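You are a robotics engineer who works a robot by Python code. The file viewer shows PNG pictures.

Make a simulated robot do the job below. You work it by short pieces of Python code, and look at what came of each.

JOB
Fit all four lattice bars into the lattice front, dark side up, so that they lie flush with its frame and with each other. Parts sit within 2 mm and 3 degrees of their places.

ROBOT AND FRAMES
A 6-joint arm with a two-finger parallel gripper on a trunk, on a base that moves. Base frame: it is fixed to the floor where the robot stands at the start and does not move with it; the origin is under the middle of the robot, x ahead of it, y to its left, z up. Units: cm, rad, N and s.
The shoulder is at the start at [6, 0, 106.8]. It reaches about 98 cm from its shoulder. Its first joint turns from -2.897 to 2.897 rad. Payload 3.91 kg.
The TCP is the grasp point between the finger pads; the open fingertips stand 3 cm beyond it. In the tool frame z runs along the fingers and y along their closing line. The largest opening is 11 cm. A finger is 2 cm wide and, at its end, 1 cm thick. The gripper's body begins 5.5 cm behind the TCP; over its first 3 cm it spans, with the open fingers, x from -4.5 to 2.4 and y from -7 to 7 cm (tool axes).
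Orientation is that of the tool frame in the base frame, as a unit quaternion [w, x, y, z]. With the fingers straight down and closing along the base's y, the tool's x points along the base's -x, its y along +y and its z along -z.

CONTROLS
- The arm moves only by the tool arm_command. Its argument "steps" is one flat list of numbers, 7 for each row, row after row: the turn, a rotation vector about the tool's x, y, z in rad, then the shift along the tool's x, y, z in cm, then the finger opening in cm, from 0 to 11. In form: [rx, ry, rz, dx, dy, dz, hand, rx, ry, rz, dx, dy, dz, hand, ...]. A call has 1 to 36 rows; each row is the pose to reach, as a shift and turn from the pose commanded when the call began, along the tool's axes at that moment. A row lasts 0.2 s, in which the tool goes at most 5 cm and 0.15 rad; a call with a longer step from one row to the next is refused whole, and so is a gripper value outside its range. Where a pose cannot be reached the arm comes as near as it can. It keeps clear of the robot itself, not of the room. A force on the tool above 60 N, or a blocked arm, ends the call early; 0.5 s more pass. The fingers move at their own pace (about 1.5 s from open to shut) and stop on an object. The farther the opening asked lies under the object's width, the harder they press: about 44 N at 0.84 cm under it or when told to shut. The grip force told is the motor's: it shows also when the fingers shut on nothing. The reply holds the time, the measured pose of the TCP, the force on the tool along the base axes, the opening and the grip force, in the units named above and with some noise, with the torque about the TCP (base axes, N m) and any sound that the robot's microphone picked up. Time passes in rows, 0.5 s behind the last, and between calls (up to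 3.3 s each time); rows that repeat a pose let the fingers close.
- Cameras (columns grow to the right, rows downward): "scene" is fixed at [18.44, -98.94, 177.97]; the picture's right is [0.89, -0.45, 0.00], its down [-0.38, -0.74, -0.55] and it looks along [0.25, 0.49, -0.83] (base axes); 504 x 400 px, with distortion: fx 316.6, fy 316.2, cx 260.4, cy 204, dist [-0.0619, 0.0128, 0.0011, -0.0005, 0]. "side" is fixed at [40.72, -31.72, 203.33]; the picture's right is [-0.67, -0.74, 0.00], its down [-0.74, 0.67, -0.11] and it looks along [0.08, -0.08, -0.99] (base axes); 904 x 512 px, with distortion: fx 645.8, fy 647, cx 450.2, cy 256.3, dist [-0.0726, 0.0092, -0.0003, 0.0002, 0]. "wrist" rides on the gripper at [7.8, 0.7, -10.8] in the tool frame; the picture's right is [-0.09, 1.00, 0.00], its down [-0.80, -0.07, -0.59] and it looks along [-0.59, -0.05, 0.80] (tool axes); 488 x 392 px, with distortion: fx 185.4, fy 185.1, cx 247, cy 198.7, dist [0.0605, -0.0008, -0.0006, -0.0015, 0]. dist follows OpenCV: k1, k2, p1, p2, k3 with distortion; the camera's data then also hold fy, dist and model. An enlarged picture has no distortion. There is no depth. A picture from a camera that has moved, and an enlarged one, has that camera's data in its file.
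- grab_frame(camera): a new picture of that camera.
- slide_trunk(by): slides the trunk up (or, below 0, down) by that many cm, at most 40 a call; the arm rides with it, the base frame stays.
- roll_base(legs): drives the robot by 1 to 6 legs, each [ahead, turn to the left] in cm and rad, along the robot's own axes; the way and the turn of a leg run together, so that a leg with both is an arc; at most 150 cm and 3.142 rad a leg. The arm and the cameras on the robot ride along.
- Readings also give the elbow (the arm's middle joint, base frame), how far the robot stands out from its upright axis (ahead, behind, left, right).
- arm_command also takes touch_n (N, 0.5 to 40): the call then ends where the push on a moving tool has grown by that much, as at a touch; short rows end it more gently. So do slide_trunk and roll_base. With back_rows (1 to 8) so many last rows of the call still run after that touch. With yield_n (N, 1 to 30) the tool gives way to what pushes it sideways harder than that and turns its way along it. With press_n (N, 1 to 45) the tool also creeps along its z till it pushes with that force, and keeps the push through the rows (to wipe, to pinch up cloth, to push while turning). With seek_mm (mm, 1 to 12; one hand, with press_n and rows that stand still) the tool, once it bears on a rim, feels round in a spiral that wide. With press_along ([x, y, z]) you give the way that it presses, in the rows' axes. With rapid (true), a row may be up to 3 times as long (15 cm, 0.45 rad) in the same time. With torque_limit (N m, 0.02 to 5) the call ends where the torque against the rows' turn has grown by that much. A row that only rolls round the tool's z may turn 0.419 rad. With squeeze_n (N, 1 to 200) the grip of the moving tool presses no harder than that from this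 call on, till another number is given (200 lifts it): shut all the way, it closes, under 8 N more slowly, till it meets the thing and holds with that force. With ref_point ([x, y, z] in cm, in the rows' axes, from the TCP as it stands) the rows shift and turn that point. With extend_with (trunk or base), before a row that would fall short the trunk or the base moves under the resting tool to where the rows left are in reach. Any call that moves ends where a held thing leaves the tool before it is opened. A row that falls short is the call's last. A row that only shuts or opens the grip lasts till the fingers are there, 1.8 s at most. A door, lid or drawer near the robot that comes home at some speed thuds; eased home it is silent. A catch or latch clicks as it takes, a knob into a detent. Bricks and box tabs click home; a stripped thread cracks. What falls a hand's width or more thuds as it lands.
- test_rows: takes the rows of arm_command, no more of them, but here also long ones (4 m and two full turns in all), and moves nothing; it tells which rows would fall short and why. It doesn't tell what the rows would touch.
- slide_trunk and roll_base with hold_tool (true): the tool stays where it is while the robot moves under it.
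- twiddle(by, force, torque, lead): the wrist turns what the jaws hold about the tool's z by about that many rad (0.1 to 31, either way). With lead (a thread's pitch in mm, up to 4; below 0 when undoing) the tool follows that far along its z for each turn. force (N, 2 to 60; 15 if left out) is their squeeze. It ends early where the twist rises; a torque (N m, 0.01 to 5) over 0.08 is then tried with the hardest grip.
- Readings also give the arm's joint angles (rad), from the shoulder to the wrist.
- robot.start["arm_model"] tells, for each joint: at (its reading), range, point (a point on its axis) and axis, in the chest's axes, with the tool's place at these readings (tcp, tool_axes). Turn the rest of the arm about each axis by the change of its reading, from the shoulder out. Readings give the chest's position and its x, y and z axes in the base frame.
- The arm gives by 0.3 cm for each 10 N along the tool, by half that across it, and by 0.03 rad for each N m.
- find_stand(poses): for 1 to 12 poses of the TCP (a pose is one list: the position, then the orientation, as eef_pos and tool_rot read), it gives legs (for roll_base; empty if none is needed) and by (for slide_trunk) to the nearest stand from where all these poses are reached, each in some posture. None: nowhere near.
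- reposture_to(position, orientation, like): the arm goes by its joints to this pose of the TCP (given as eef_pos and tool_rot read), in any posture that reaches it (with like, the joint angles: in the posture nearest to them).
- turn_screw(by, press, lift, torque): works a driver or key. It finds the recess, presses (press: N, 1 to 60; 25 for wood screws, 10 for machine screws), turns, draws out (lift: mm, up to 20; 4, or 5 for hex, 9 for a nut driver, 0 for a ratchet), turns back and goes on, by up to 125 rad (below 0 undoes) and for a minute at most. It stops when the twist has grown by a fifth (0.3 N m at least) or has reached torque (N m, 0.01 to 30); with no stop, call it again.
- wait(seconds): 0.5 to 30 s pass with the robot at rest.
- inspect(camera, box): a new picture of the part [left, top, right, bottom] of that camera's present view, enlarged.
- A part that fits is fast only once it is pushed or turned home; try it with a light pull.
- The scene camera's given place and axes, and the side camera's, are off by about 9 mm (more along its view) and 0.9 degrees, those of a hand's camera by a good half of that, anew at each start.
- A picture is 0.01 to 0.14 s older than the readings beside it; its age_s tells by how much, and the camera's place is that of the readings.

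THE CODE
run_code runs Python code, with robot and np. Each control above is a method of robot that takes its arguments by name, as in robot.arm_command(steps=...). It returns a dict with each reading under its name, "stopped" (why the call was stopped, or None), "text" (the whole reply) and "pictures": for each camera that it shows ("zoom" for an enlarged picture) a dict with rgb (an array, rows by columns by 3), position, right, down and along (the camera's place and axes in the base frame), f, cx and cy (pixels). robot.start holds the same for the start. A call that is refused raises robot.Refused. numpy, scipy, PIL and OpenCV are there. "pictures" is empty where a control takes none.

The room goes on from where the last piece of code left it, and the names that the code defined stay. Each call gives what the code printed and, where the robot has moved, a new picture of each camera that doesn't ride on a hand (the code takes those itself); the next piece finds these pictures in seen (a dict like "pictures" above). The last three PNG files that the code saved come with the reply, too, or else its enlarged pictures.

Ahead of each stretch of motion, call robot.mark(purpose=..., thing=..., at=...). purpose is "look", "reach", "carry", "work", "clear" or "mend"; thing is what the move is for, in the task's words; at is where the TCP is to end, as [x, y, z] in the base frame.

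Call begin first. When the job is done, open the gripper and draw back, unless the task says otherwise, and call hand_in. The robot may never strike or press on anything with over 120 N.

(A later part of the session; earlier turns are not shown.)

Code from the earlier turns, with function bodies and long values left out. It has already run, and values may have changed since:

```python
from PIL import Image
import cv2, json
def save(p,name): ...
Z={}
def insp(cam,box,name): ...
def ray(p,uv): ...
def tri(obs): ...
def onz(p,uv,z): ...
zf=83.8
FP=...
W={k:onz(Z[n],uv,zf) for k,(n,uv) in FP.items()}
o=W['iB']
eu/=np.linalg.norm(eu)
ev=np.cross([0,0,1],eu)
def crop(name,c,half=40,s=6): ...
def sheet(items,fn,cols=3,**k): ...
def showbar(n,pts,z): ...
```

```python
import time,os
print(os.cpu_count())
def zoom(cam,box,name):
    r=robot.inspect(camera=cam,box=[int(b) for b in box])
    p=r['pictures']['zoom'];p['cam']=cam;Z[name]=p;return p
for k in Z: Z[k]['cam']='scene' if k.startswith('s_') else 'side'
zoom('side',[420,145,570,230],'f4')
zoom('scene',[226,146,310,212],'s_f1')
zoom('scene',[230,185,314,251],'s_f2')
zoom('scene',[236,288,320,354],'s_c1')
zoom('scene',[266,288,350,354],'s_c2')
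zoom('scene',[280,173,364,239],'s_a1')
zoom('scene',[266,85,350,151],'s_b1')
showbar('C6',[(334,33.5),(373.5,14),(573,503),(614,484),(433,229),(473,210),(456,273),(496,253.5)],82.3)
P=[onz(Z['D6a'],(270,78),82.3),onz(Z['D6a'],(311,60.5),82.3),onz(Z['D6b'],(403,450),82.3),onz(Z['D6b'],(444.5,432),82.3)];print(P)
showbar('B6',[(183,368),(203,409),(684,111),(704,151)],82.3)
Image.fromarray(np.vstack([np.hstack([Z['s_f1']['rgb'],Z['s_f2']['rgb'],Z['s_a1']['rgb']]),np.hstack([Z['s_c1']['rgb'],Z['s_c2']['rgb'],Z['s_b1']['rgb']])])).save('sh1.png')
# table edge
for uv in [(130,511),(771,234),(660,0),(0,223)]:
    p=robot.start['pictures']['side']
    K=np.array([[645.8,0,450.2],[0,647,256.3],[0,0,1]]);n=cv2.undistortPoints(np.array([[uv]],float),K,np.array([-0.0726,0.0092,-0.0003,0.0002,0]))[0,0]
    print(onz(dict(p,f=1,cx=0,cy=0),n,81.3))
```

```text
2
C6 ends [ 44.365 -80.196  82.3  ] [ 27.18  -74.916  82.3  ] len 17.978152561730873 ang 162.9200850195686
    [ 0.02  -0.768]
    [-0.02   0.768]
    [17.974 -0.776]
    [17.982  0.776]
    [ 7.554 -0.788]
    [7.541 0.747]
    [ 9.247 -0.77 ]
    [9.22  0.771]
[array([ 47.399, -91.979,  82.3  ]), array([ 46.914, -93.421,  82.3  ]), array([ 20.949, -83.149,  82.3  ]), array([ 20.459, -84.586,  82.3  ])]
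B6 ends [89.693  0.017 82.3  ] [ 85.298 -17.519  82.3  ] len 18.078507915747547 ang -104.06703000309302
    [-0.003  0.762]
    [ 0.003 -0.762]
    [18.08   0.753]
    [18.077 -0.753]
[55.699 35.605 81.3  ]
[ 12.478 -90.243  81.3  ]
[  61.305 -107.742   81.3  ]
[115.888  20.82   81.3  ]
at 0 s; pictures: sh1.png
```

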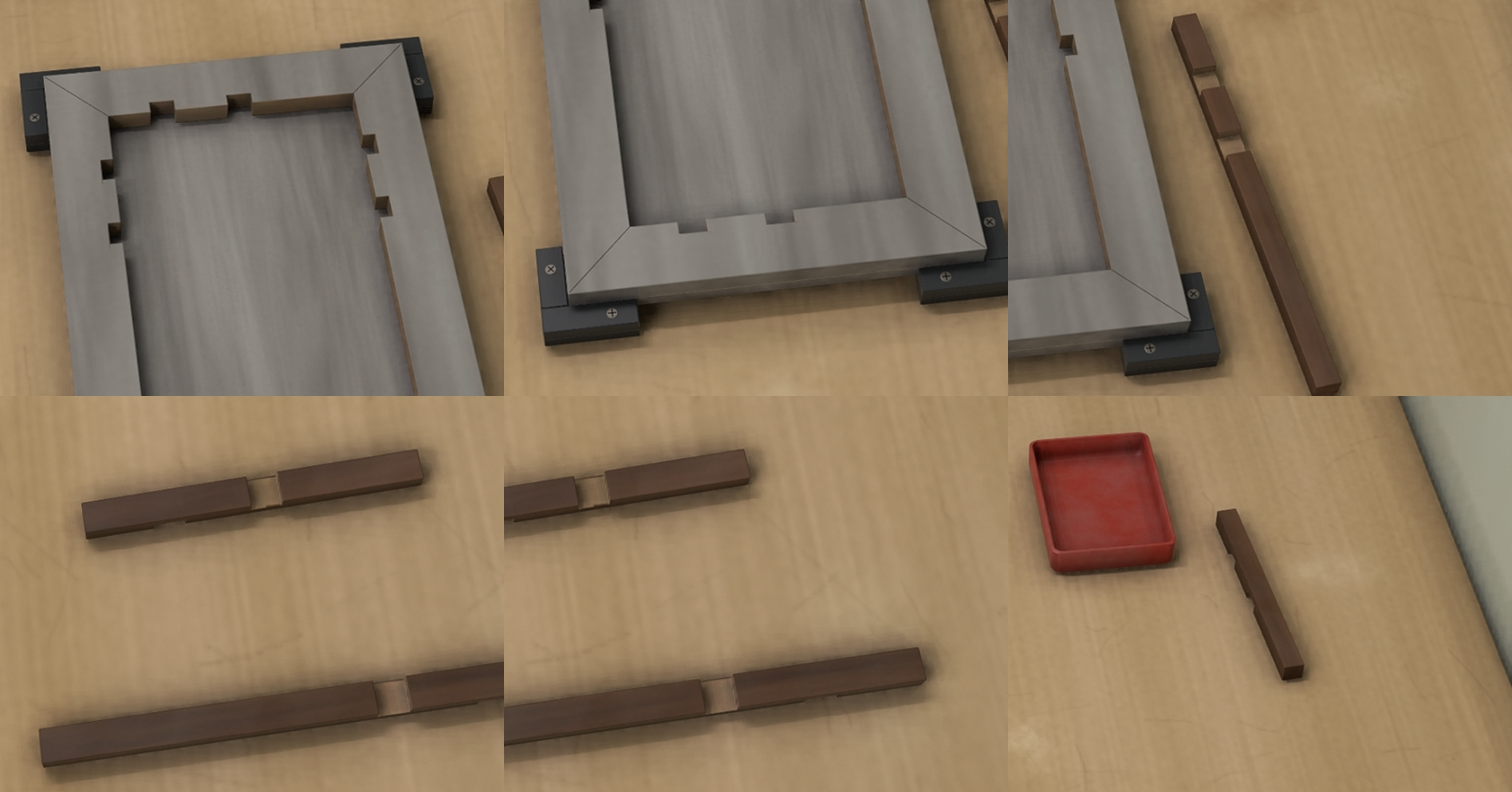

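```python
src=r'''
import numpy as np, cv2
from scipy.spatial.transform import Rotation as Rot
from scipy.optimize import least_squares
from scipy.ndimage import map_coordinates, gaussian_filter
def Rz(a): return np.array([[np.cos(a),-np.sin(a),0],[np.sin(a),np.cos(a),0],[0,0,1.]])
def rv(v): return cv2.Rodrigues(np.asarray(v,float))[0]
def q2R(q): return Rot.from_quat([q[1],q[2],q[3],q[0]]).as_matrix()
def R2q(R):
    q=Rot.from_matrix(R).as_quat(); return [float(q[3]),float(q[0]),float(q[1]),float(q[2])]
def ortho(R):
    u,s,v=np.linalg.svd(R); return u@v
GN=['U','V','b','sw','sd','s1','s2','l1','l2','h','w','c','nw']
def G(P): return dict(zip(GN,P['geo']))
NOTCH={'A':(1,1),'C':(-1,1),'D':(-1,1),'B':(-1,-1)}
def frame_geom(g):
    U,V,b,sw,sd=g['U'],g['V'],g['b'],g['sw']/2,g['sd']
    pts=[(0,0)]
    for s in (g['s1'],g['s2']): pts+=[(s-sw,0),(s-sw,-sd),(s+sw,-sd),(s+sw,0)]
    pts+=[(U,0)]
    for l in (g['l1'],g['l2']): pts+=[(U,l-sw),(U+sd,l-sw),(U+sd,l+sw),(U,l+sw)]
    pts+=[(U,V)]
    for s in (g['s2'],g['s1']): pts+=[(s+sw,V),(s+sw,V+sd),(s-sw,V+sd),(s-sw,V)]
    pts+=[(0,V)]
    for l in (g['l2'],g['l1']): pts+=[(0,l+sw),(-sd,l+sw),(-sd,l-sw),(0,l-sw)]
    out=[(-b,-b),(-b,V+b),(U+b,V+b),(U+b,-b)]
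    E=[]
    for poly in (pts,out):
        for i in range(len(poly)):
            E.append([poly[i]+(0,),poly[(i+1)%len(poly)]+(0,)])
    return np.array(E,float)
def frame_boxes(g):
    U,V,b,sw,sd,h=g['U'],g['V'],g['b'],g['sw']/2,g['sd'],2.4
    B=[(-b,U+b,-b,-sd),(-b,U+b,V+sd,V+b),(-b,-sd,-b,V+b),(U+sd,U+b,-b,V+b)]
    for a,c in ((-sd,g['s1']-sw),(g['s1']+sw,g['s2']-sw),(g['s2']+sw,U+sd)): B+=[(a,c,-sd,0),(a,c,V,V+sd)]
    for a,c in ((-sd,g['l1']-sw),(g['l1']+sw,g['l2']-sw),(g['l2']+sw,V+sd)): B+=[(-sd,0,a,c),(U,U+sd,a,c)]
    return np.array([[[a,c,-h],[b_,d,0]] for a,b_,c,d in B])
def bar_dims(g,n):
    if n in 'AD': return g['U']/2+g['sd']-g['c'],(g['s1']-g['U']/2,g['s2']-g['U']/2)
    return g['V']/2+g['sd']-g['c'],(g['l1']-g['V']/2,g['l2']-g['V']/2)
def bar_prof(g,n):
    L,ns=bar_dims(g,n);h=g['h'];k=g['nw']/2
    pr=[(-L,-h)]
    for s,d in zip(ns,NOTCH[n]):
        if d<0: pr+=[(s-k,-h),(s-k,-h/2),(s+k,-h/2),(s+k,-h)]
    pr+=[(L,-h),(L,0)]
    for s,d in list(zip(ns,NOTCH[n]))[::-1]:
        if d>0: pr+=[(s+k,0),(s+k,-h/2),(s-k,-h/2),(s-k,0)]
    pr+=[(-L,0)]
    return pr
def bar_geom(g,n,normals=False):
    pr=bar_prof(g,n);w=g['w']/2;E=[];N=[];m=len(pr)
    for i in range(m):
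        a,b=pr[i],pr[(i+1)%m]
        E+=[[(a[0],w,a[1]),(b[0],w,b[1])],[(a[0],-w,a[1]),(b[0],-w,b[1])],[(a[0],-w,a[1]),(a[0],w,a[1])]]
        if normals:
            def nr(a,b):
                d=np.array([b[1]-a[1],0,a[0]-b[0]]);return d/np.linalg.norm(d)
            n1=nr(a,b);n0=nr(pr[i-1],a)
            N+=[[n1,(0,1,0)],[n1,(0,-1,0)],[n0,n1]]
    return (np.array(E,float),np.array(N,float)) if normals else np.array(E,float)
def bar_boxes(g,n):
    L,ns=bar_dims(g,n);h=g['h'];k=g['nw']/2;w=g['w']/2
    B=[(-L,ns[0]-k,-h,0),(ns[0]+k,ns[1]-k,-h,0),(ns[1]+k,L,-h,0)]
    for s,d in zip(ns,NOTCH[n]): B.append((s-k,s+k,-h,-h/2) if d>0 else (s-k,s+k,-h/2,0))
    return np.array([[[a,-w,c],[b,w,d]] for a,b,c,d in B])
def slot_pose(g,n):
    return {'A':(np.array([g['U']/2,g['l1'],0]),0.),'D':(np.array([g['U']/2,g['l2'],0]),0.),
            'C':(np.array([g['s1'],g['V']/2,0]),np.pi/2),'B':(np.array([g['s2'],g['V']/2,0]),np.pi/2)}[n]
WC_P=np.array([7.8,0.7,-10.8])
def tool_pose(P,v):
    R,t=v['tool'];k='tp_'+v['stop']
    if k in P: R=R@rv(P[k][:3]);t=t+P[k][3:]
    return R,t
def cam_pose(P,v):
    c=v['cam'];d=P[c]
    if c!='wrist': return v['R0']@rv(d[:3]),v['t0']+d[3:]
    R,t=tool_pose(P,v)
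    return R@P['_WR']@rv(d[:3]),t+R@(P['_Wt']+d[3:])
def obj_pose(P,v,o):
    f=P['frame'];Rf=Rz(f[3]);tf=f[:3]
    if o=='F': return Rf,tf
    st=v['state'][o]
    if st[0]=='table':
        a=P[st[1]];return Rz(a[2]),np.array([a[0],a[1],P['zt'][0]+G(P)['h']])
    if st[0]=='held':
        a=P[st[1]];R,t=tool_pose(P,v)
        return R@np.diag([-1.,1,-1])@rv(a[:3]),t+R@a[3:]
    if st[0]=='in':
        a=P[st[1]];c,y=slot_pose(G(P),o)
        return Rf@Rz(y)@rv(a[:3]),tf+Rf@(c+a[3:])
def proj(v,Rc,tc,X):
    Y=(X-tc)@Rc;x=Y[...,0]/Y[...,2];y=Y[...,1]/Y[...,2]
    return np.stack([v['f']*x+v['cx'],v['f']*y+v['cy']],-1),Y[...,2]
def hit(o,X,boxes,eps=0.02):
    d=X-o;d=np.where(np.abs(d)<1e-9,1e-9,d);res=np.zeros(len(X),bool)
    for lo,hi in boxes:
        t1=(lo+eps-o)/d;t2=(hi-eps-o)/d
        tn=np.minimum(t1,t2).max(1);tf=np.maximum(t1,t2).min(1)
        res|=(tn<tf)&(tn<1)&(tf>0)
    return res
def grip_boxes(v):
    o=v['open']/2
    B=[[[-1.15,o-0.06,0],[1.15,o+1.6,3.15]],[[-1.15,-o-1.6,0],[1.15,-o+0.06,3.15]],
       [[-1.5,o-0.06,-6],[1.5,o+3.0,0.05]],[[-1.5,-o-3.0,-6],[1.5,-o+0.06,0.05]]]
    if v['cam']=='wrist': B+=[[[-4.6,-7.5,-9],[2.6,7.5,-5.3]]]
    else: B+=[[[-5.5,-8,-22],[5.5,8,-5.2]],[[3,-3.5,-16],[11,4.5,-8]]]
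    return np.array(B,float)
def visible(P,v,X,tc):
    g=G(P);vis=np.ones(len(X),bool)
    for o in ['F']+list(v['state']):
        R,t=obj_pose(P,v,o)
        vis&=~hit((tc-t)@R,(X-t)@R,frame_boxes(g) if o=='F' else bar_boxes(g,o))
    R,t=tool_pose(P,v)
    vis&=~hit((tc-t)@R,(X-t)@R,grip_boxes(v),0)
    for a,b,r in v.get('caps',[]):
        for s in np.linspace(0,1,14):
            c=a+(b-a)*s;d=X-tc;d/=np.linalg.norm(d,axis=1)[:,None]
            vis&=np.linalg.norm(np.cross(c-tc,d),axis=1)>r
    return vis
def measure(P,v,rad=4,step=7,thr=2.0,objs=None):
    g=G(P);Rc,tc=cam_pose(P,v)
    if 'sm' not in v: v['sm']=gaussian_filter(v['rgb'].astype(np.float32),(0.7,0.7,0))
    im=v['sm'];H,W=im.shape[:2];M={}
    for o in (objs or v.get('objs') or ['F']+list(v['state'])):
        R,t=obj_pose(P,v,o)
        if o=='F': E=frame_geom(g);N=None
        else: E,N=bar_geom(g,o,True)
        Xs=[];ids=[];ns=[];ts=[]
        for i,(a,b) in enumerate(E):
            if N is not None:
                dv=R.T@(tc-t)-(a+b)/2;dv/=np.linalg.norm(dv);f=N[i]@dv
                if f[0]*f[1]>0: continue
                if v['state'][o][0]=='in' and a[2]<-0.01 and b[2]<-0.01: continue
                back=N[i][np.argmin(f)]
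            A=R@a+t;B=R@b+t;L=np.linalg.norm(B-A)
            s=np.arange(0.12,L-0.12,0.04)/L
            X=A+(B-A)*s[:,None];uv,z=proj(v,Rc,tc,X)
            ok=(z>3)&(uv[:,0]>rad+6)&(uv[:,0]<W-rad-7)&(uv[:,1]>rad+6)&(uv[:,1]<H-rad-7)
            if ok.sum()<3: continue
            X=X[ok];uv=uv[ok];dl=np.linalg.norm(uv-uv[0],axis=1)
            if dl[-1]<5: continue
            n=max(1,int(min(dl[-1]/step,40)));idx=np.searchsorted(dl,(np.arange(n)+.5)/n*dl[-1]).clip(0,len(X)-1)
            tt=(uv[-1]-uv[0])/dl[-1];nn=np.array([-tt[1],tt[0]])
            outw=np.cross([0,0,1.],(b-a)/L) if N is None else back
            q,_=proj(v,Rc,tc,X[idx[0]]+0.05*(R@outw))
            if N is None: sg=np.sign((q-uv[idx[0]])@nn)
            else:
                bis=N[i].sum(0);q,_=proj(v,Rc,tc,X[idx[0]]+0.05*(R@bis));sg=np.sign((q-uv[idx[0]])@nn)
            for j in idx: Xs.append(X[j]);ids.append(i);ns.append(nn*sg);ts.append(tt)
        if not Xs: continue
        X=np.array(Xs);ids=np.array(ids);ns=np.array(ns);ts=np.array(ts)
        vis=visible(P,v,X,tc)
        uv,z=proj(v,Rc,tc,X)
        # also keep away from occluders
        for sgn in (1,-1):
            X2=X+ (Rc[:,:2]@(ns.T*sgn*(rad+2)*z/v['f'])).T
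            X2=X2+(tc-X2)/np.linalg.norm(tc-X2,axis=1)[:,None]*0.0
            Rt,tt_=tool_pose(P,v);vis&=~hit((tc-tt_)@Rt,(X2-tt_)@Rt,grip_boxes(v),0)
        if not vis.any(): continue
        uv=uv[vis];ids=ids[vis];ns=ns[vis];ts=ts[vis]
        k=np.arange(-rad-1,rad+1.01,0.5);al=np.array([-2,-1,0,1,2.])
        pts=uv[:,None,None,:]+ns[:,None,None,:]*k[None,:,None,None]+ts[:,None,None,:]*al[None,None,:,None]
        pr=np.stack([map_coordinates(im[...,c],[pts[...,1],pts[...,0]],order=1,mode='nearest').mean(2) for c in range(3)],-1)
        gr=pr[:,2:]-pr[:,:-2];kk=k[1:-1];lum=gr.mean(2)
        if o=='F':
            inner=ids<36
            chroma=gr[...,0]-gr[...,2]
            sc=np.where(inner[:,None],-lum+0.5*np.maximum(chroma,0),np.maximum(np.abs(lum),chroma))
        else: sc=lum
        sc2=sc*np.exp(-0.5*(kk/(rad*1.2))**2)
        j=sc2[:,1:-1].argmax(1)+1;r=np.arange(len(j))
        y0,y1,y2=sc[r,j-1],sc[r,j],sc[r,j+1]
        ok=(y1>thr)&(y1>=y0)&(y1>=y2)
        off=kk[j]+0.5*(0.5*(y0-y2)/np.minimum(y0-2*y1+y2,-1e-6)).clip(-1,1)
        if ok.any(): M[o]=(ids[ok],(uv+ns*off[:,None])[ok],ns[ok])
    v['M']=M;return M
def resid_view(P,v,cache=None):
    if cache is None: cache={}
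    Rc,tc=cam_pose(P,v);out=[]
    for o,(ids,uv,ns) in v['M'].items():
        if o not in cache: cache[o]=frame_geom(G(P)) if o=='F' else bar_geom(G(P),o)
        R,t=obj_pose(P,v,o);Y=(cache[o]@R.T+t-tc)@Rc
        n=np.cross(Y[:,0],Y[:,1])[ids];nn=np.linalg.norm(n[:,:2],axis=1)
        sg=np.sign((n[:,:2]*ns).sum(1))
        r=(n[:,0]*(uv[:,0]-v['cx'])+n[:,1]*(uv[:,1]-v['cy'])+n[:,2]*v['f'])/nn*sg
        bk='bias_'+('F' if o=='F' else 'b')
        out.append(r-(P[bk][0] if bk in P else 0))
    return np.concatenate(out) if out else np.zeros(0)
def fit(P,PR,views,free,sig=0.6,nfev=15,verbose=True,extra=None):
    sz=[len(P[k]) for k in free];x0=np.concatenate([P[k] for k in free]);cs=np.cumsum([0]+sz)
    def un(x):
        Q=dict(P)
        for i,k in enumerate(free): Q[k]=x[cs[i]:cs[i+1]]
        return Q
    wts=[]
    for v in views:
        w=[]
        for o,(ids,uv,ns) in v['M'].items():
            cnt=np.bincount(ids)[ids];w.append(np.sqrt(np.minimum(1,4./cnt)))
        wts.append(np.concatenate(w)*v.get('wt',1) if w else np.zeros(0))
    def f(x):
        Q=un(x);c={};out=[]
        for v,w in zip(views,wts):
            r=resid_view(Q,v,c)/sig
            out.append(w*np.sign(r)*np.sqrt(2*np.log1p(r*r/2)))
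        for k in free:
            if k in PR: out.append((Q[k]-PR[k][0])/PR[k][1])
        if extra: out.append(extra(Q))
        return np.concatenate(out)
    s=least_squares(f,x0,x_scale='jac',max_nfev=nfev)
    Q=un(s.x)
    for k in free: P[k]=Q[k].copy()
    C=np.linalg.pinv(s.jac.T@s.jac,rcond=1e-15);sd=np.sqrt(np.abs(np.diag(C)))
    SD={k:sd[cs[i]:cs[i+1]] for i,k in enumerate(free)}
    if verbose:
        for k in free: print(k,np.round(P[k],4).tolist(),'+-',np.round(SD[k],4).tolist())
    return SD
def report(P,views):
    for v in views:
        r=resid_view(P,v)
        if len(r): print(v['name'],len(r),'mad %.2f'%np.median(np.abs(r)),'in1 %.2f'%(np.abs(r)<1).mean(),end=' | ')
    print()
def overlay(P,v,s=1,pts=True,gamma=0.8):
    im=cv2.resize(v['rgb'],None,fx=s,fy=s,interpolation=cv2.INTER_CUBIC);im=(255*(im/255.)**gamma).astype(np.uint8)
    g=G(P);Rc,tc=cam_pose(P,v)
    for o in ['F']+list(v['state']):
        R,t=obj_pose(P,v,o);E=frame_geom(g) if o=='F' else bar_geom(g,o)
        X=np.vstack([a+(b-a)*np.linspace(0,1,int(np.linalg.norm(b-a)/0.12)+2)[:,None] for a,b in E])@R.T+t
        X=X[visible(P,v,X,tc)];uv,z=proj(v,Rc,tc,X)
        for q in ((uv[z>1]+.5)*s-.5):
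            x,y=int(round(q[0])),int(round(q[1]))
            if 0<=x<im.shape[1] and 0<=y<im.shape[0]: im[y,x]=(0,255,0) if o=='F' else (0,255,255)
    if pts and 'M' in v:
        for o,(ids,uv,ns) in v['M'].items():
            for q in (uv+.5)*s-.5: cv2.circle(im,(int(round(q[0])),int(round(q[1]))),1,(255,0,0),-1)
    return im
'''
open('mf.py','w').write(src);exec(src)
S0=robot.start
tool0=(q2R(S0['tool_rot']),np.array(S0['eef_pos'],float))
state={k:('table','t'+k) for k in 'ABCD'}
def mkview(name,p,cam,stop,tool,opening,st):
    R0=ortho(np.array([p['right'],p['down'],p['along']]).T)
    return dict(name=name,rgb=np.asarray(p['rgb']).astype(np.uint8),f=p['f'],cx=p['cx'],cy=p['cy'],cam=cam,R0=R0,t0=np.array(p['position'],float),stop=stop,tool=tool,open=opening,state=dict(st))
V0=[mkview(k,Z[k],Z[k]['cam'],'s0',tool0,11,state) for k in ['f1','f2','f3','f4','A6','B6','C6','D6a','D6b','s_f1','s_f2','s_c1','s_c2','s_a1','s_b1']]
pw=robot.grab_frame(camera='wrist')['pictures']['wrist']
print(tool0[0].T@np.array([pw['right'],pw['down'],pw['along']]).T, tool0[0].T@(pw['position']-tool0[1]))
P=dict(geo=np.array([26.42,16.47,3.97,1.65,0.835,4.48,9.65,3.655,8.82,1.2,1.53,0.06,1.66]),
 frame=np.array([48.6,-23.88,83.8,np.radians(-109.07)]),zt=np.array([81.1]),side=np.zeros(6),scene=np.zeros(6),wrist=np.zeros(6),
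 tA=np.array([66.97,-52.13,np.radians(-103.43)]),tB=np.array([87.5,-8.75,np.radians(-104.07)]),tC=np.array([35.77,-77.56,np.radians(-17.08)]),tD=np.array([33.93,-88.28,np.radians(161.53)]))
r=robot.inspect(camera='wrist',box=[0,100,100,250]);print(r.keys(),r['text'],{k:v for k,v in r['pictures']['zoom'].items() if k!='rgb'})
Image.fromarray(np.vstack([np.hstack([overlay(P,v) for v in V0[9:12]]),np.hstack([overlay(P,v) for v in V0[12:15]])])).save('sh1.png')
```

```text
[[-0.088 -0.8   -0.594]
 [ 0.996 -0.07  -0.054]
 [ 0.002 -0.596  0.803]] [  7.812   0.482 -10.783]
dict_keys(['stopped', 'text', '2.73 times; it has an f, cx and cy of its own', 'pictures']) 2.73 times; it has an f, cx and cy of its own {'position': array([ 36.36,  22.36, 119.23]), 'right': array([0.088, 0.996, 0.   ]), 'down': array([ 0.801, -0.071,  0.595]), 'along': array([ 0.592, -0.052, -0.804]), 'f': 506.7, 'cx': 641.8, 'cy': 256.4, 'age_s': 0.046}
at 0 s; pictures: sh1.png
```

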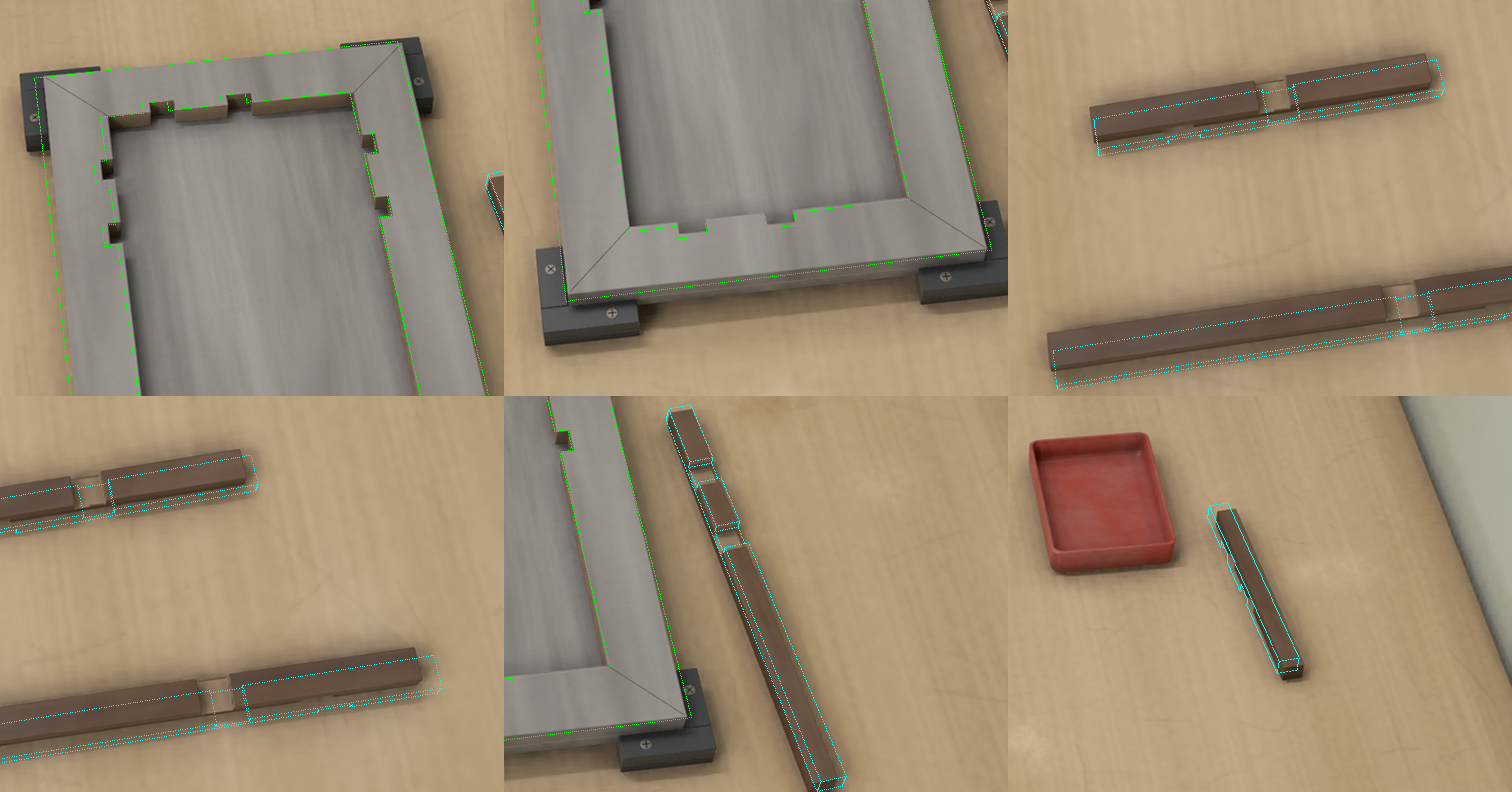

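```python
VN={v['name']:v for v in V0}
PR=dict(side=(np.zeros(6),np.array([.009]*3+[.45,.45,.6])),scene=(np.zeros(6),np.array([.009]*3+[.5,.5,.6])),wrist=(np.zeros(6),np.array([.005]*3+[.3]*3)),
 geo=(P['geo'].copy(),np.array([.5,.5,.2,.1,.1,.2,.2,.2,.2,.1,.1,.05,.1])),bias_F=(np.zeros(1),np.array([.3])),bias_b=(np.zeros(1),np.array([.3])))
P['bias_F']=np.zeros(1);P['bias_b']=np.zeros(1)
def ptres(Q,obs):
    g=G(Q);out=[]
    for v,o,X,uv in obs:
        if callable(X): X=X(g)
        R,t=obj_pose(Q,v,o);Rc,tc=cam_pose(Q,v);q,_=proj(v,Rc,tc,R@np.array(X,float)+t);out.append((q-uv)/2)
    return np.concatenate(out)
def bc(n,e,s): return lambda g:(e*bar_dims(g,n)[0],s*g['w']/2,0)
obs=[(VN['s_f1'],'F',(0,0,0),(109,117)),(VN['s_f1'],'F',lambda g:(0,g['V'],0),(352,94)),(VN['s_f2'],'F',lambda g:(g['U'],0,0),(126,227)),(VN['s_f2'],'F',lambda g:(g['U'],g['V'],0),(403,197)),
(VN['s_c1'],'C',bc('C',-1,1),(82,107)),(VN['s_c1'],'C',bc('C',1,1),(417,53)),(VN['s_c1'],'D',bc('D',1,-1),(39,333)),(VN['s_c2'],'D',bc('D',-1,-1),(415,252)),
(VN['s_b1'],'B',bc('B',-1,1),(227,113)),(VN['s_b1'],'B',bc('B',1,1),(295,269)),(VN['s_a1'],'A',bc('A',-1,1),(189,14))]
sv=[v for v in V0 if v['cam']=='side']
for v in sv: measure(P,v,rad=4)
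free=['frame','zt','side','scene','tA','tB','tC','tD']
fit(P,PR,sv,free,extra=lambda Q:ptres(Q,obs),verbose=False,sig=1.5)
print(ptres(P,obs)*2)
for rad in (4,3,2):
    for v in V0: measure(P,v,rad=rad)
    SD=fit(P,PR,V0,free+['geo','bias_F','bias_b'],verbose=rad==2,sig=0.6 if rad<4 else 1.2)
    report(P,V0)
print(G(P))
Image.fromarray(np.vstack([np.hstack([overlay(P,v) for v in V0[9:12]]),np.hstack([overlay(P,v) for v in V0[12:15]])])).save('sh1.png')
Image.fromarray(np.vstack([np.hstack([overlay(P,VN[k]) for k in ('f1','f2')]),np.hstack([overlay(P,VN[k]) for k in ('A6','C6')])])).save('sh2.png')
```

```text
[-1.633 -0.393  1.657  0.292 -0.494  1.367  0.504  2.501 -1.16  -1.062  1.494  0.115 -1.325  0.055  1.509 -0.633 -0.374 -0.058  0.657 -0.319 -0.931
 -1.8  ]
f1 199 mad 0.13 in1 1.00 | f2 213 mad 0.09 in1 0.98 | f3 153 mad 0.08 in1 1.00 | f4 197 mad 0.16 in1 1.00 | A6 142 mad 0.33 in1 0.99 | B6 119 mad 0.22 in1 0.99 | C6 209 mad 0.09 in1 0.98 | D6a 174 mad 0.15 in1 0.98 | D6b 118 mad 0.17 in1 1.00 | s_f1 216 mad 0.17 in1 1.00 | s_f2 190 mad 0.10 in1 1.00 | s_c1 192 mad 0.10 in1 0.98 | s_c2 173 mad 0.12 in1 1.00 | s_a1 195 mad 0.14 in1 0.99 | s_b1 47 mad 0.12 in1 0.98 | 
f1 198 mad 0.11 in1 0.99 | f2 214 mad 0.07 in1 0.96 | f3 149 mad 0.05 in1 1.00 | f4 199 mad 0.15 in1 0.99 | A6 153 mad 0.36 in1 0.99 | B6 122 mad 0.21 in1 1.00 | C6 222 mad 0.09 in1 0.99 | D6a 171 mad 0.13 in1 0.98 | D6b 133 mad 0.16 in1 1.00 | s_f1 225 mad 0.14 in1 1.00 | s_f2 210 mad 0.09 in1 1.00 | s_c1 197 mad 0.11 in1 0.99 | s_c2 173 mad 0.11 in1 1.00 | s_a1 201 mad 0.10 in1 1.00 | s_b1 48 mad 0.16 in1 1.00 | 
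frame [48.4072, -24.1683, 83.407, -1.9101] +- [0.4166, 0.4346, 0.8367, 0.0053]
zt [80.3953] +- [0.8552]
side [0.001, 0.0053, 0.006, 0.101, 0.2782, -1.161] +- [0.001, 0.0009, 0.0053, 0.3789, 0.396, 0.4327]
scene [-0.0084, -0.0032, -0.0059, -0.1207, -0.3475, 1.1629] +- [0.0005, 0.003, 0.0045, 0.4002, 0.4247, 0.4327]
tA [66.5462, -52.4296, -1.8117] +- [0.4249, 0.3958, 0.0053]
tB [87.1779, -9.4208, -1.8193] +- [0.5869, 0.5762, 0.0054]
tC [35.3157, -77.5894, -0.3043] +- [0.3553, 0.3566, 0.0054]
tD [33.3941, -88.2844, 2.8135] +- [0.3716, 0.3837, 0.0054]
geo [26.2842, 16.406, 3.9409, 1.6461, 0.8207, 4.4512, 9.5851, 3.6622, 8.8014, 1.3055, 1.5604, 0.0365, 1.6431] +- [0.1765, 0.1104, 0.0278, 0.0143, 0.0066, 0.0308, 0.0647, 0.0258, 0.0594, 0.0204, 0.0155, 0.0071, 0.0201]
bias_F [0.0282] +- [0.101]
bias_b [0.1334] +- [0.1322]
f1 194 mad 0.11 in1 0.99 | f2 198 mad 0.06 in1 0.97 | f3 133 mad 0.05 in1 1.00 | f4 191 mad 0.14 in1 1.00 | A6 142 mad 0.37 in1 1.00 | B6 116 mad 0.22 in1 1.00 | C6 216 mad 0.08 in1 1.00 | D6a 169 mad 0.13 in1 0.99 | D6b 126 mad 0.18 in1 1.00 | s_f1 212 mad 0.13 in1 1.00 | s_f2 206 mad 0.09 in1 1.00 | s_c1 185 mad 0.12 in1 1.00 | s_c2 173 mad 0.10 in1 1.00 | s_a1 187 mad 0.09 in1 1.00 | s_b1 48 mad 0.13 in1 1.00 | 
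{'U': np.float64(26.28416441975469), 'V': np.float64(16.405969523693212), 'b': np.float64(3.940887164940163), 'sw': np.float64(1.646062068121961), 'sd': np.float64(0.8207337609500192), 's1': np.float64(4.45122765734038), 's2': np.float64(9.58512985377635), 'l1': np.float64(3.662231760127872), 'l2': np.float64(8.80136991131236), 'h': np.float64(1.3055060872232345), 'w': np.float64(1.5603801311755359), 'c': np.float64(0.036470242979126356), 'nw': np.float64(1.6431214675775372)}
at 0 s; pictures: sh1.png, sh2.png
```

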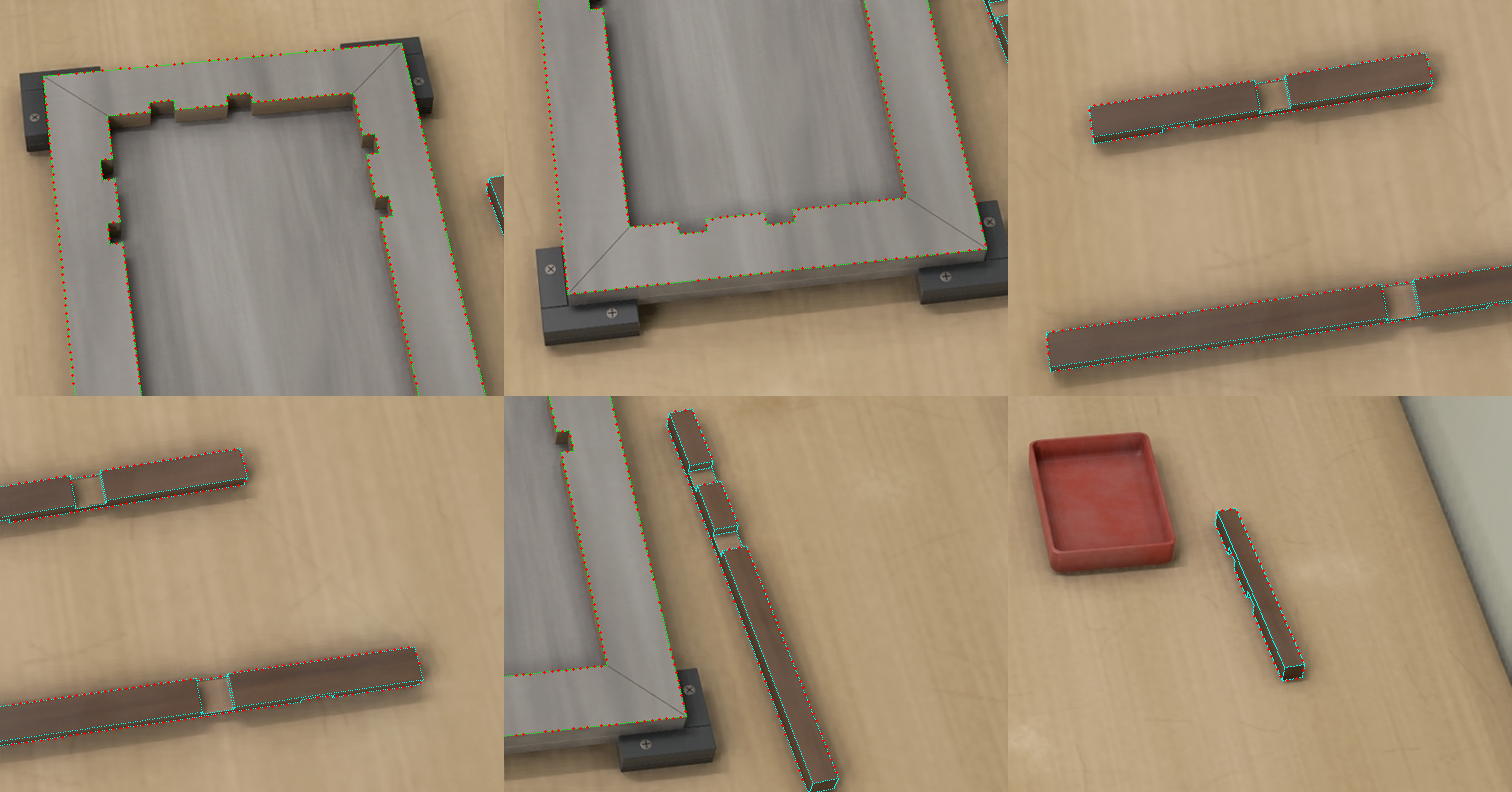

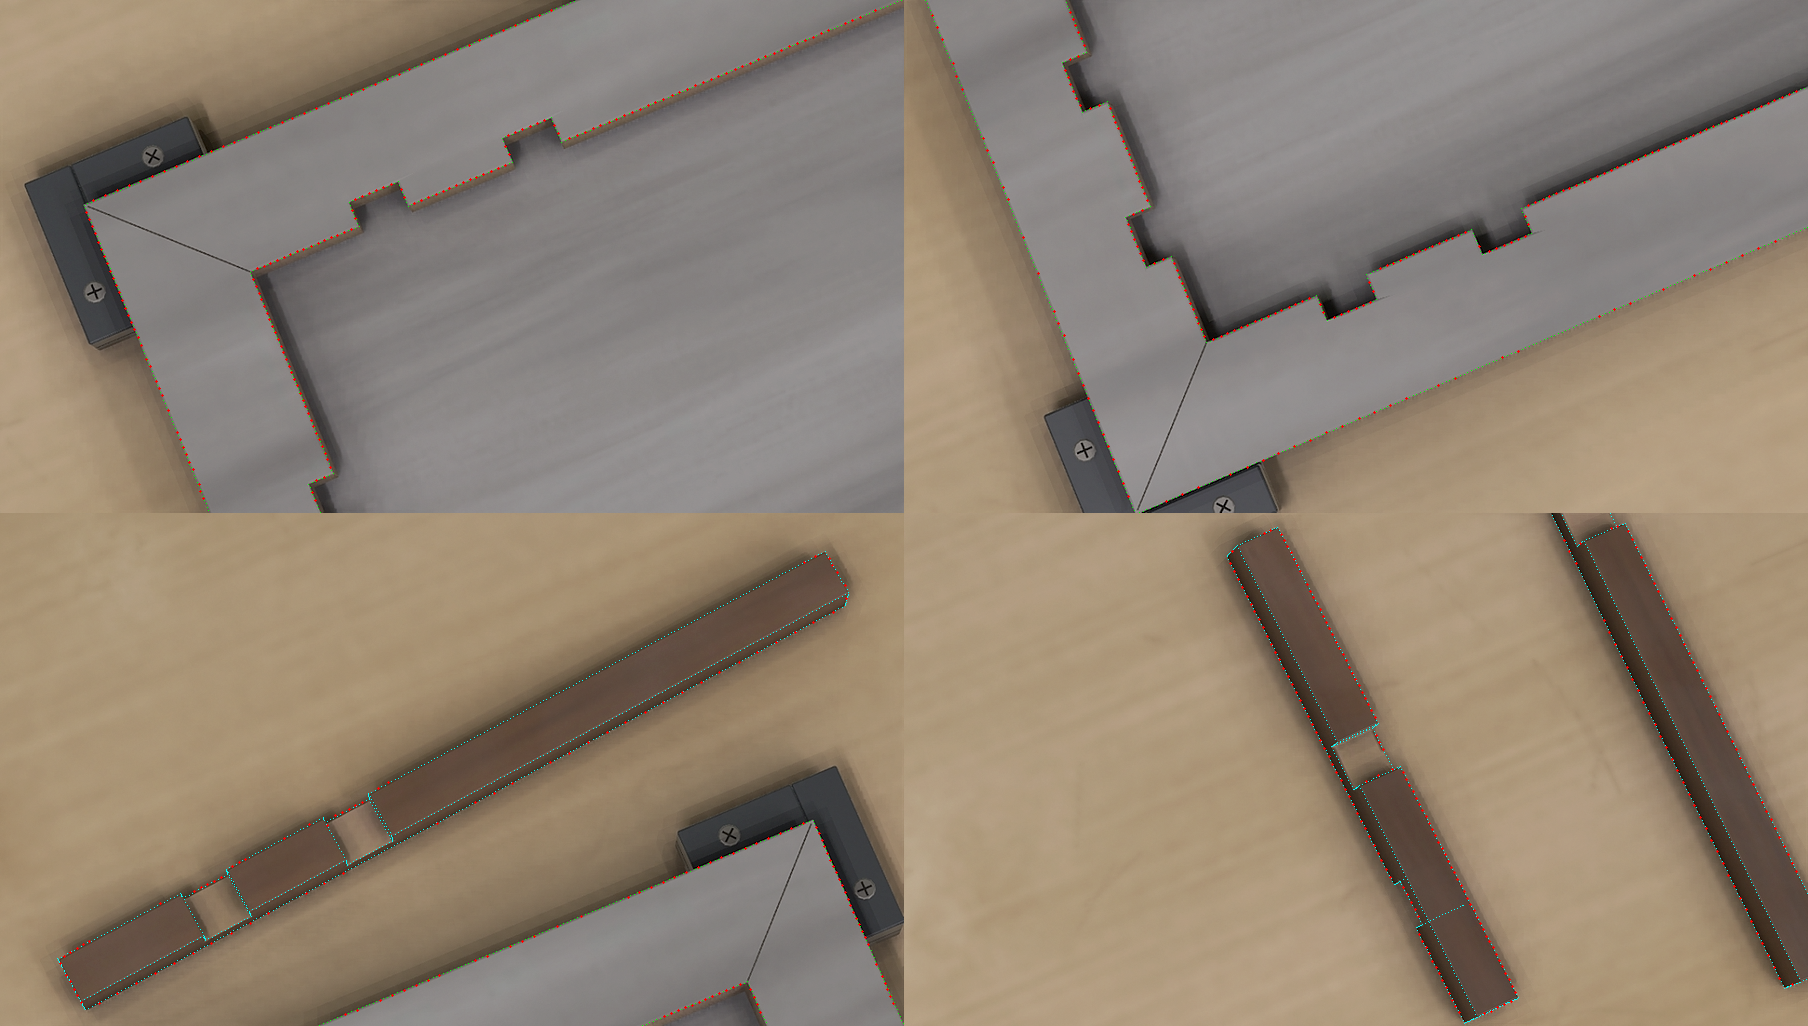

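```python
zoom('scene',[50,90,180,210],'s_chest');save(Z['s_chest'],'chest.png')
def toolR(psi): return np.array([[np.cos(psi),np.sin(psi),0],[np.sin(psi),-np.cos(psi),0],[0,0,-1.]])
GS={'A':-1.1,'D':-1.1,'C':-1.97,'B':-1.97}
def pick_pose(n,dz=0):
    a=P['t'+n];t=np.array([a[0]+GS[n]*np.cos(a[2]),a[1]+GS[n]*np.sin(a[2]),P['zt'][0]+3.3+dz])
    return toolR(a[2]+np.pi),t
def place_pose(n,dz=0):
    c,y=slot_pose(G(P),n);f=P['frame'];yy=y+f[3];t=f[:3]+Rz(f[3])@c+GS[n]*np.array([np.cos(yy),np.sin(yy),0])+[0,0,2+dz]
    return toolR(yy+np.pi),t
poses=[]
for n in 'ACDB':
    for R,t in (pick_pose(n),pick_pose(n,10),place_pose(n)): poses.append([float(x) for x in t]+R2q(R));print(n,t)
r=robot.find_stand(poses=poses);print(r)
sp=robot.start['pictures']['scene']
for uv in [(50,255),(55,275),(208,262),(130,292)]: print(onz(sp,uv,5),onz(sp,uv,25))
```

```text
A [ 66.809 -51.361  83.695]
A [ 66.809 -51.361  93.695]
A [ 47.852 -36.743  85.407]
C [ 33.436 -76.999  83.695]
C [ 33.436 -76.999  93.695]
C [ 52.803 -30.44   85.407]
D [ 34.435 -88.639  83.695]
D [ 34.435 -88.639  93.695]
D [ 52.699 -38.453  85.407]
B [87.662 -7.511 83.695]
B [87.662 -7.511 93.695]
B [ 51.094 -35.281  85.407]
{'stopped': None, 'text': 'legs: [[0.0, -1.107], [33.54, 0.0], [0.0, 1.107]]\nby: 10.0', 'legs': [[0.0, -1.107], [33.54, 0.0], [0.0, 1.107]], 'by': 10.0, 'pictures': {}}
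[-57.393  27.434   5.   ] [-48.624  12.821  25.   ]
[-56.363  13.043   5.   ] [-47.713   0.095  25.   ]
[ 24.526 -18.911   5.   ] [ 23.822 -28.165  25.   ]
[-20.581 -16.045   5.   ] [-16.069 -25.63   25.   ]
at 0 s; pictures: scene, side, chest.png
```

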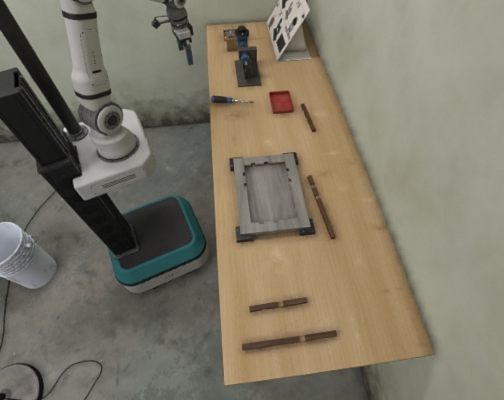

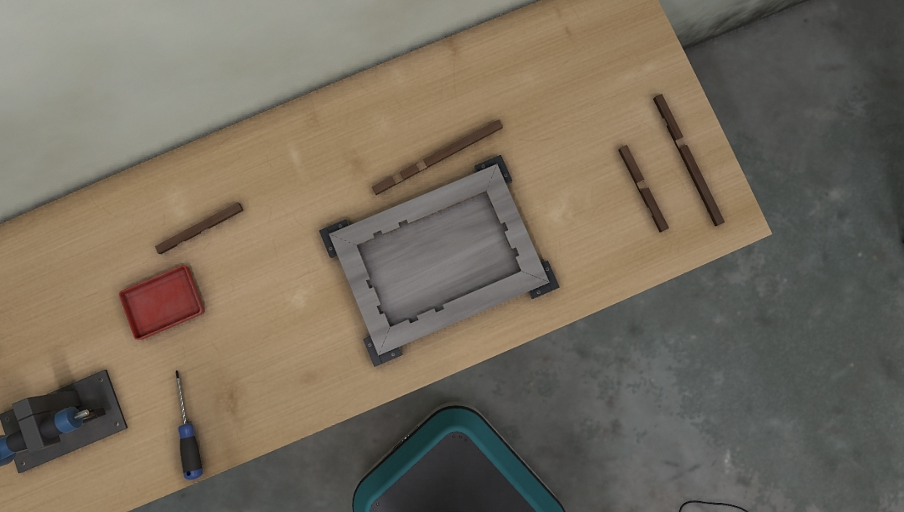

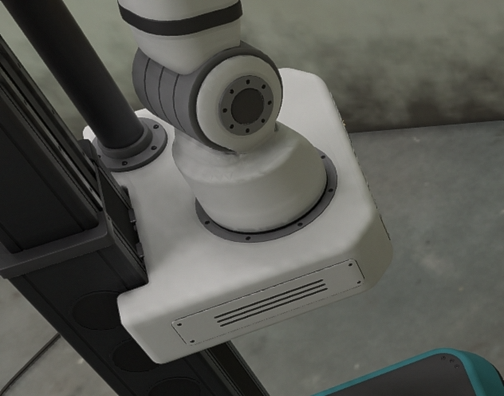

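```python
for uv in [(372,250),(320,80),(120,305),(280,70),(372,215)]: print(onz(Z['s_chest'],uv,90.8))
def rows_from(R0,t0,poses):
    out=[]
    for R,t,h in poses:
        out+=list(Rot.from_matrix(R0.T@R).as_rotvec())+list(R0.T@(np.array(t)-t0))+[h]
    return [float(x) for x in out]
for rad in (70,72,74,76,78):
    for dz in (0,10):
        r=robot.test_rows(steps=rows_from(*tool0,[(toolR(np.radians(66)),[6+rad,0,83.7+dz],5)]))
        print(rad,dz,r['text'])
for rad in (30,34,38):
    r=robot.test_rows(steps=rows_from(*tool0,[(toolR(np.radians(100)),[6+rad*.5,rad*.866,85.4],5)]))
    print(rad,r['text'])
```

```text
[ 16.435 -13.8    90.8  ]
[18.405 17.402 90.8  ]
[-10.257  -9.115  90.8  ]
[14.246 21.678 90.8  ]
[17.911 -8.577 90.8  ]
70 0 every row is in reach
70 10 every row is in reach
72 0 every row is in reach
72 10 every row is in reach
74 0 every row is in reach
74 10 every row is in reach
76 0 every row is in reach
76 10 every row is in reach
78 0 would fall short: row 1 (row 1: the arm is stretched; short by 0.7 cm and 0.035 rad; no clear posture reaches the last pose from here; it does with the base 10.0 cm ahead and 0.0 to the left; it does with the tool turned by [0.192, -0.489, 0.0] rad about the base axes; with extend_with the robot looks for a place from which the rows are in reach)
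78 10 would fall short: row 1 (row 1: the arm is stretched; short by 1.1 cm and 0.052 rad; no clear posture reaches the last pose from here; it does with the base 10.0 cm ahead and 0.0 to the left; it does with the tool turned by [0.192, -0.489, 0.0] rad about the base axes; with extend_with the robot looks for a place from which the rows are in reach)
30 would fall short: row 1 (row 1: the arm would meet the robot's body; short by 4.0 cm and 0.175 rad; another posture of the arm reaches the last pose; with extend_with the robot looks for a place from which the rows are in reach)
34 every row is in reach
38 every row is in reach
at 0 s; pictures: scene, side
```

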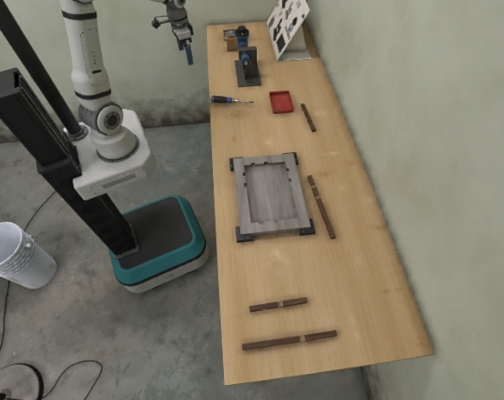

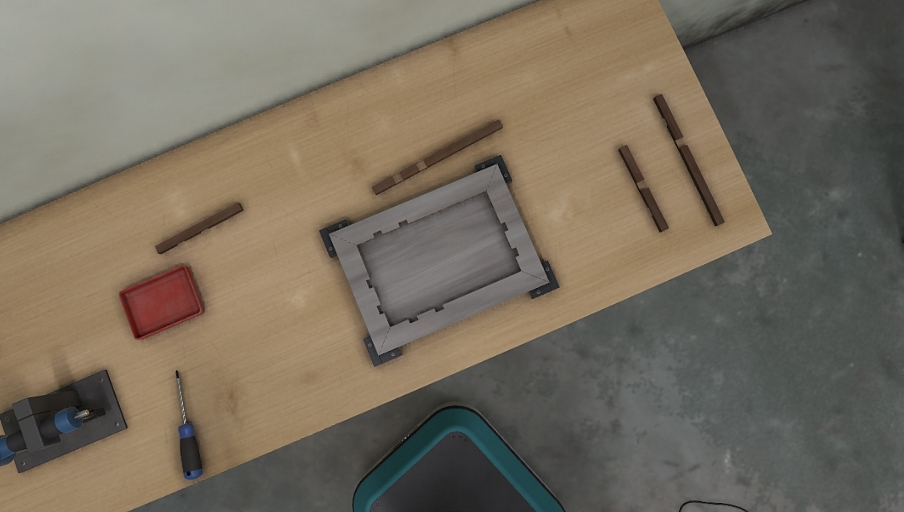

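```python
CAMS={'wrist':(185.4,185.1,247,198.7,[0.0605,-0.0008,-0.0006,-0.0015,0],488,392),
'side':(645.8,647,450.2,256.3,[-0.0726,0.0092,-0.0003,0.0002,0],904,512),
'scene':(316.6,316.2,260.4,204,[-0.0619,0.0128,0.0011,-0.0005,0],504,400)}
P['_WR']=ortho(tool0[0].T@np.array([pw['right'],pw['down'],pw['along']]).T)
print(P['_WR'])
P['_WR']=ortho(np.diag([-1.,1,-1])@np.array([pw['right'],pw['down'],pw['along']]).T);P['_Wt']=WC_P.copy()
print(P['_WR'])
def tool_from_cam(p):
    Rc=ortho(np.array([p['right'],p['down'],p['along']]).T);R=Rc@P['_WR'].T
    return R,np.array(p['position'])-R@P['_Wt']
def rawpx(cam,X,tool):
    v=dict(cam=cam,stop='none',tool=tool)
    if cam!='wrist': w=[x for x in V0 if x['cam']==cam][0];v.update(R0=w['R0'],t0=w['t0'])
    Rc,tc=cam_pose(P,v);Y=(np.atleast_2d(X)-tc)@Rc
    fx,fy,cx,cy,d,W_,H_=CAMS[cam]
    uv=cv2.projectPoints(Y,np.zeros(3),np.zeros(3),np.array([[fx,0,cx],[0,fy,cy],[0,0,1]]),np.array(d,float))[0][:,0]
    return uv
def box_at(cam,c,mag):
    W_,H_=CAMS[cam][5:];w,h=W_/mag,H_/mag
    l=np.clip(c[0]-w/2,0,W_-w);t=np.clip(c[1]-h/2,0,H_-h)
    return [int(l),int(t),int(l+w),int(t+h)]
VIEWS=list(V0);LOG=[]
def shoot(stop,specs,opening,st=None):
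    # specs: (cam, 3D point or box, magnification)
    g=robot.grab_frame(camera='wrist')['pictures']['wrist'];tool=tool_from_cam(g);out=[]
    Z[stop+'_raw']=g
    for i,(cam,X,mag) in enumerate(specs):
        box=X if len(X)==4 else box_at(cam,rawpx(cam,np.array(X,float),tool)[0],mag)
        nm='%s_%s%d'%(stop,cam[:2],i);p=zoom(cam,box,nm)
        v=mkview(nm,p,cam,stop,tool,opening,st or state);out.append(v);VN[nm]=v
    if 'tp_'+stop not in P:
        P['tp_'+stop]=np.zeros(6);PR['tp_'+stop]=(np.zeros(6),np.array([.002]*3+[.07]*3))
    return out
def Fw(u,v,z=0): return P['frame'][:3]+Rz(P['frame'][3])@np.array([u,v,z],float)
W0=shoot('w0',[('wrist',[0,115,100,245],3),('wrist',[0,165,81,240],6),('wrist',[0,118,81,183],6)],11)
robot.mark(purpose='reach',thing='long lattice bar with two upper notches',at=[41.8,-51.8,108.4])
r=robot.roll_base(legs=[[19.4,-1.42]]);print(r['text']);LOG.append(r)
g=robot.grab_frame(camera='wrist')['pictures']['wrist'];print(tool_from_cam(g),q2R(r['tool_rot']))
Image.fromarray(g['rgb']).resize((976,784),Image.LANCZOS).save('w0.png')
Image.fromarray(np.hstack([overlay(P,v) for v in W0])).save('sh1.png')
```

```text
[[-0.088 -0.8   -0.594]
 [ 0.996 -0.07  -0.054]
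 [ 0.002 -0.596  0.803]]
[[-0.088 -0.801 -0.592]
 [ 0.996 -0.071 -0.052]
 [-0.    -0.595  0.804]]
clock: 4.3
eef_pos: [43.45, -51.41, 108.51]
tool_rot: [0.0, 0.655, 0.755, 0.0]
wrist_force: [0.6, -0.7, 0.2]
wrist_torque: [-0.05, 0.05, 0.02]
gripper_width: 11.0
grasp_force: 0.2
joint angles: [-0.517, 0.173, 0.0, 1.962, 0.0, 1.007, 0.517]
elbow: [23.42, -25.23, 145.58]
trunk travel left (down, up): [-49.4, 11.6]
robot x, y, heading: [16.35, -10.38, -1.425]
stands out: [49.8, 26.0, 28.7, 26.3]
chest position: [15.87, -10.74, 106.82]
chest axes: [[0.1407, -0.99, 0.0002], [0.99, 0.1407, 0.0001], [-0.0001, 0.0002, 1.0]]
(array([[-0.141,  0.99 ,  0.   ],
       [ 0.99 ,  0.141,  0.   ],
       [ 0.   ,  0.   , -1.   ]]), array([ 43.467, -51.576, 108.577])) [[-0.141  0.99   0.   ]
 [ 0.99   0.141  0.   ]
 [ 0.     0.    -1.   ]]
at 4 s; pictures: scene, side, w0.png, sh1.png
```

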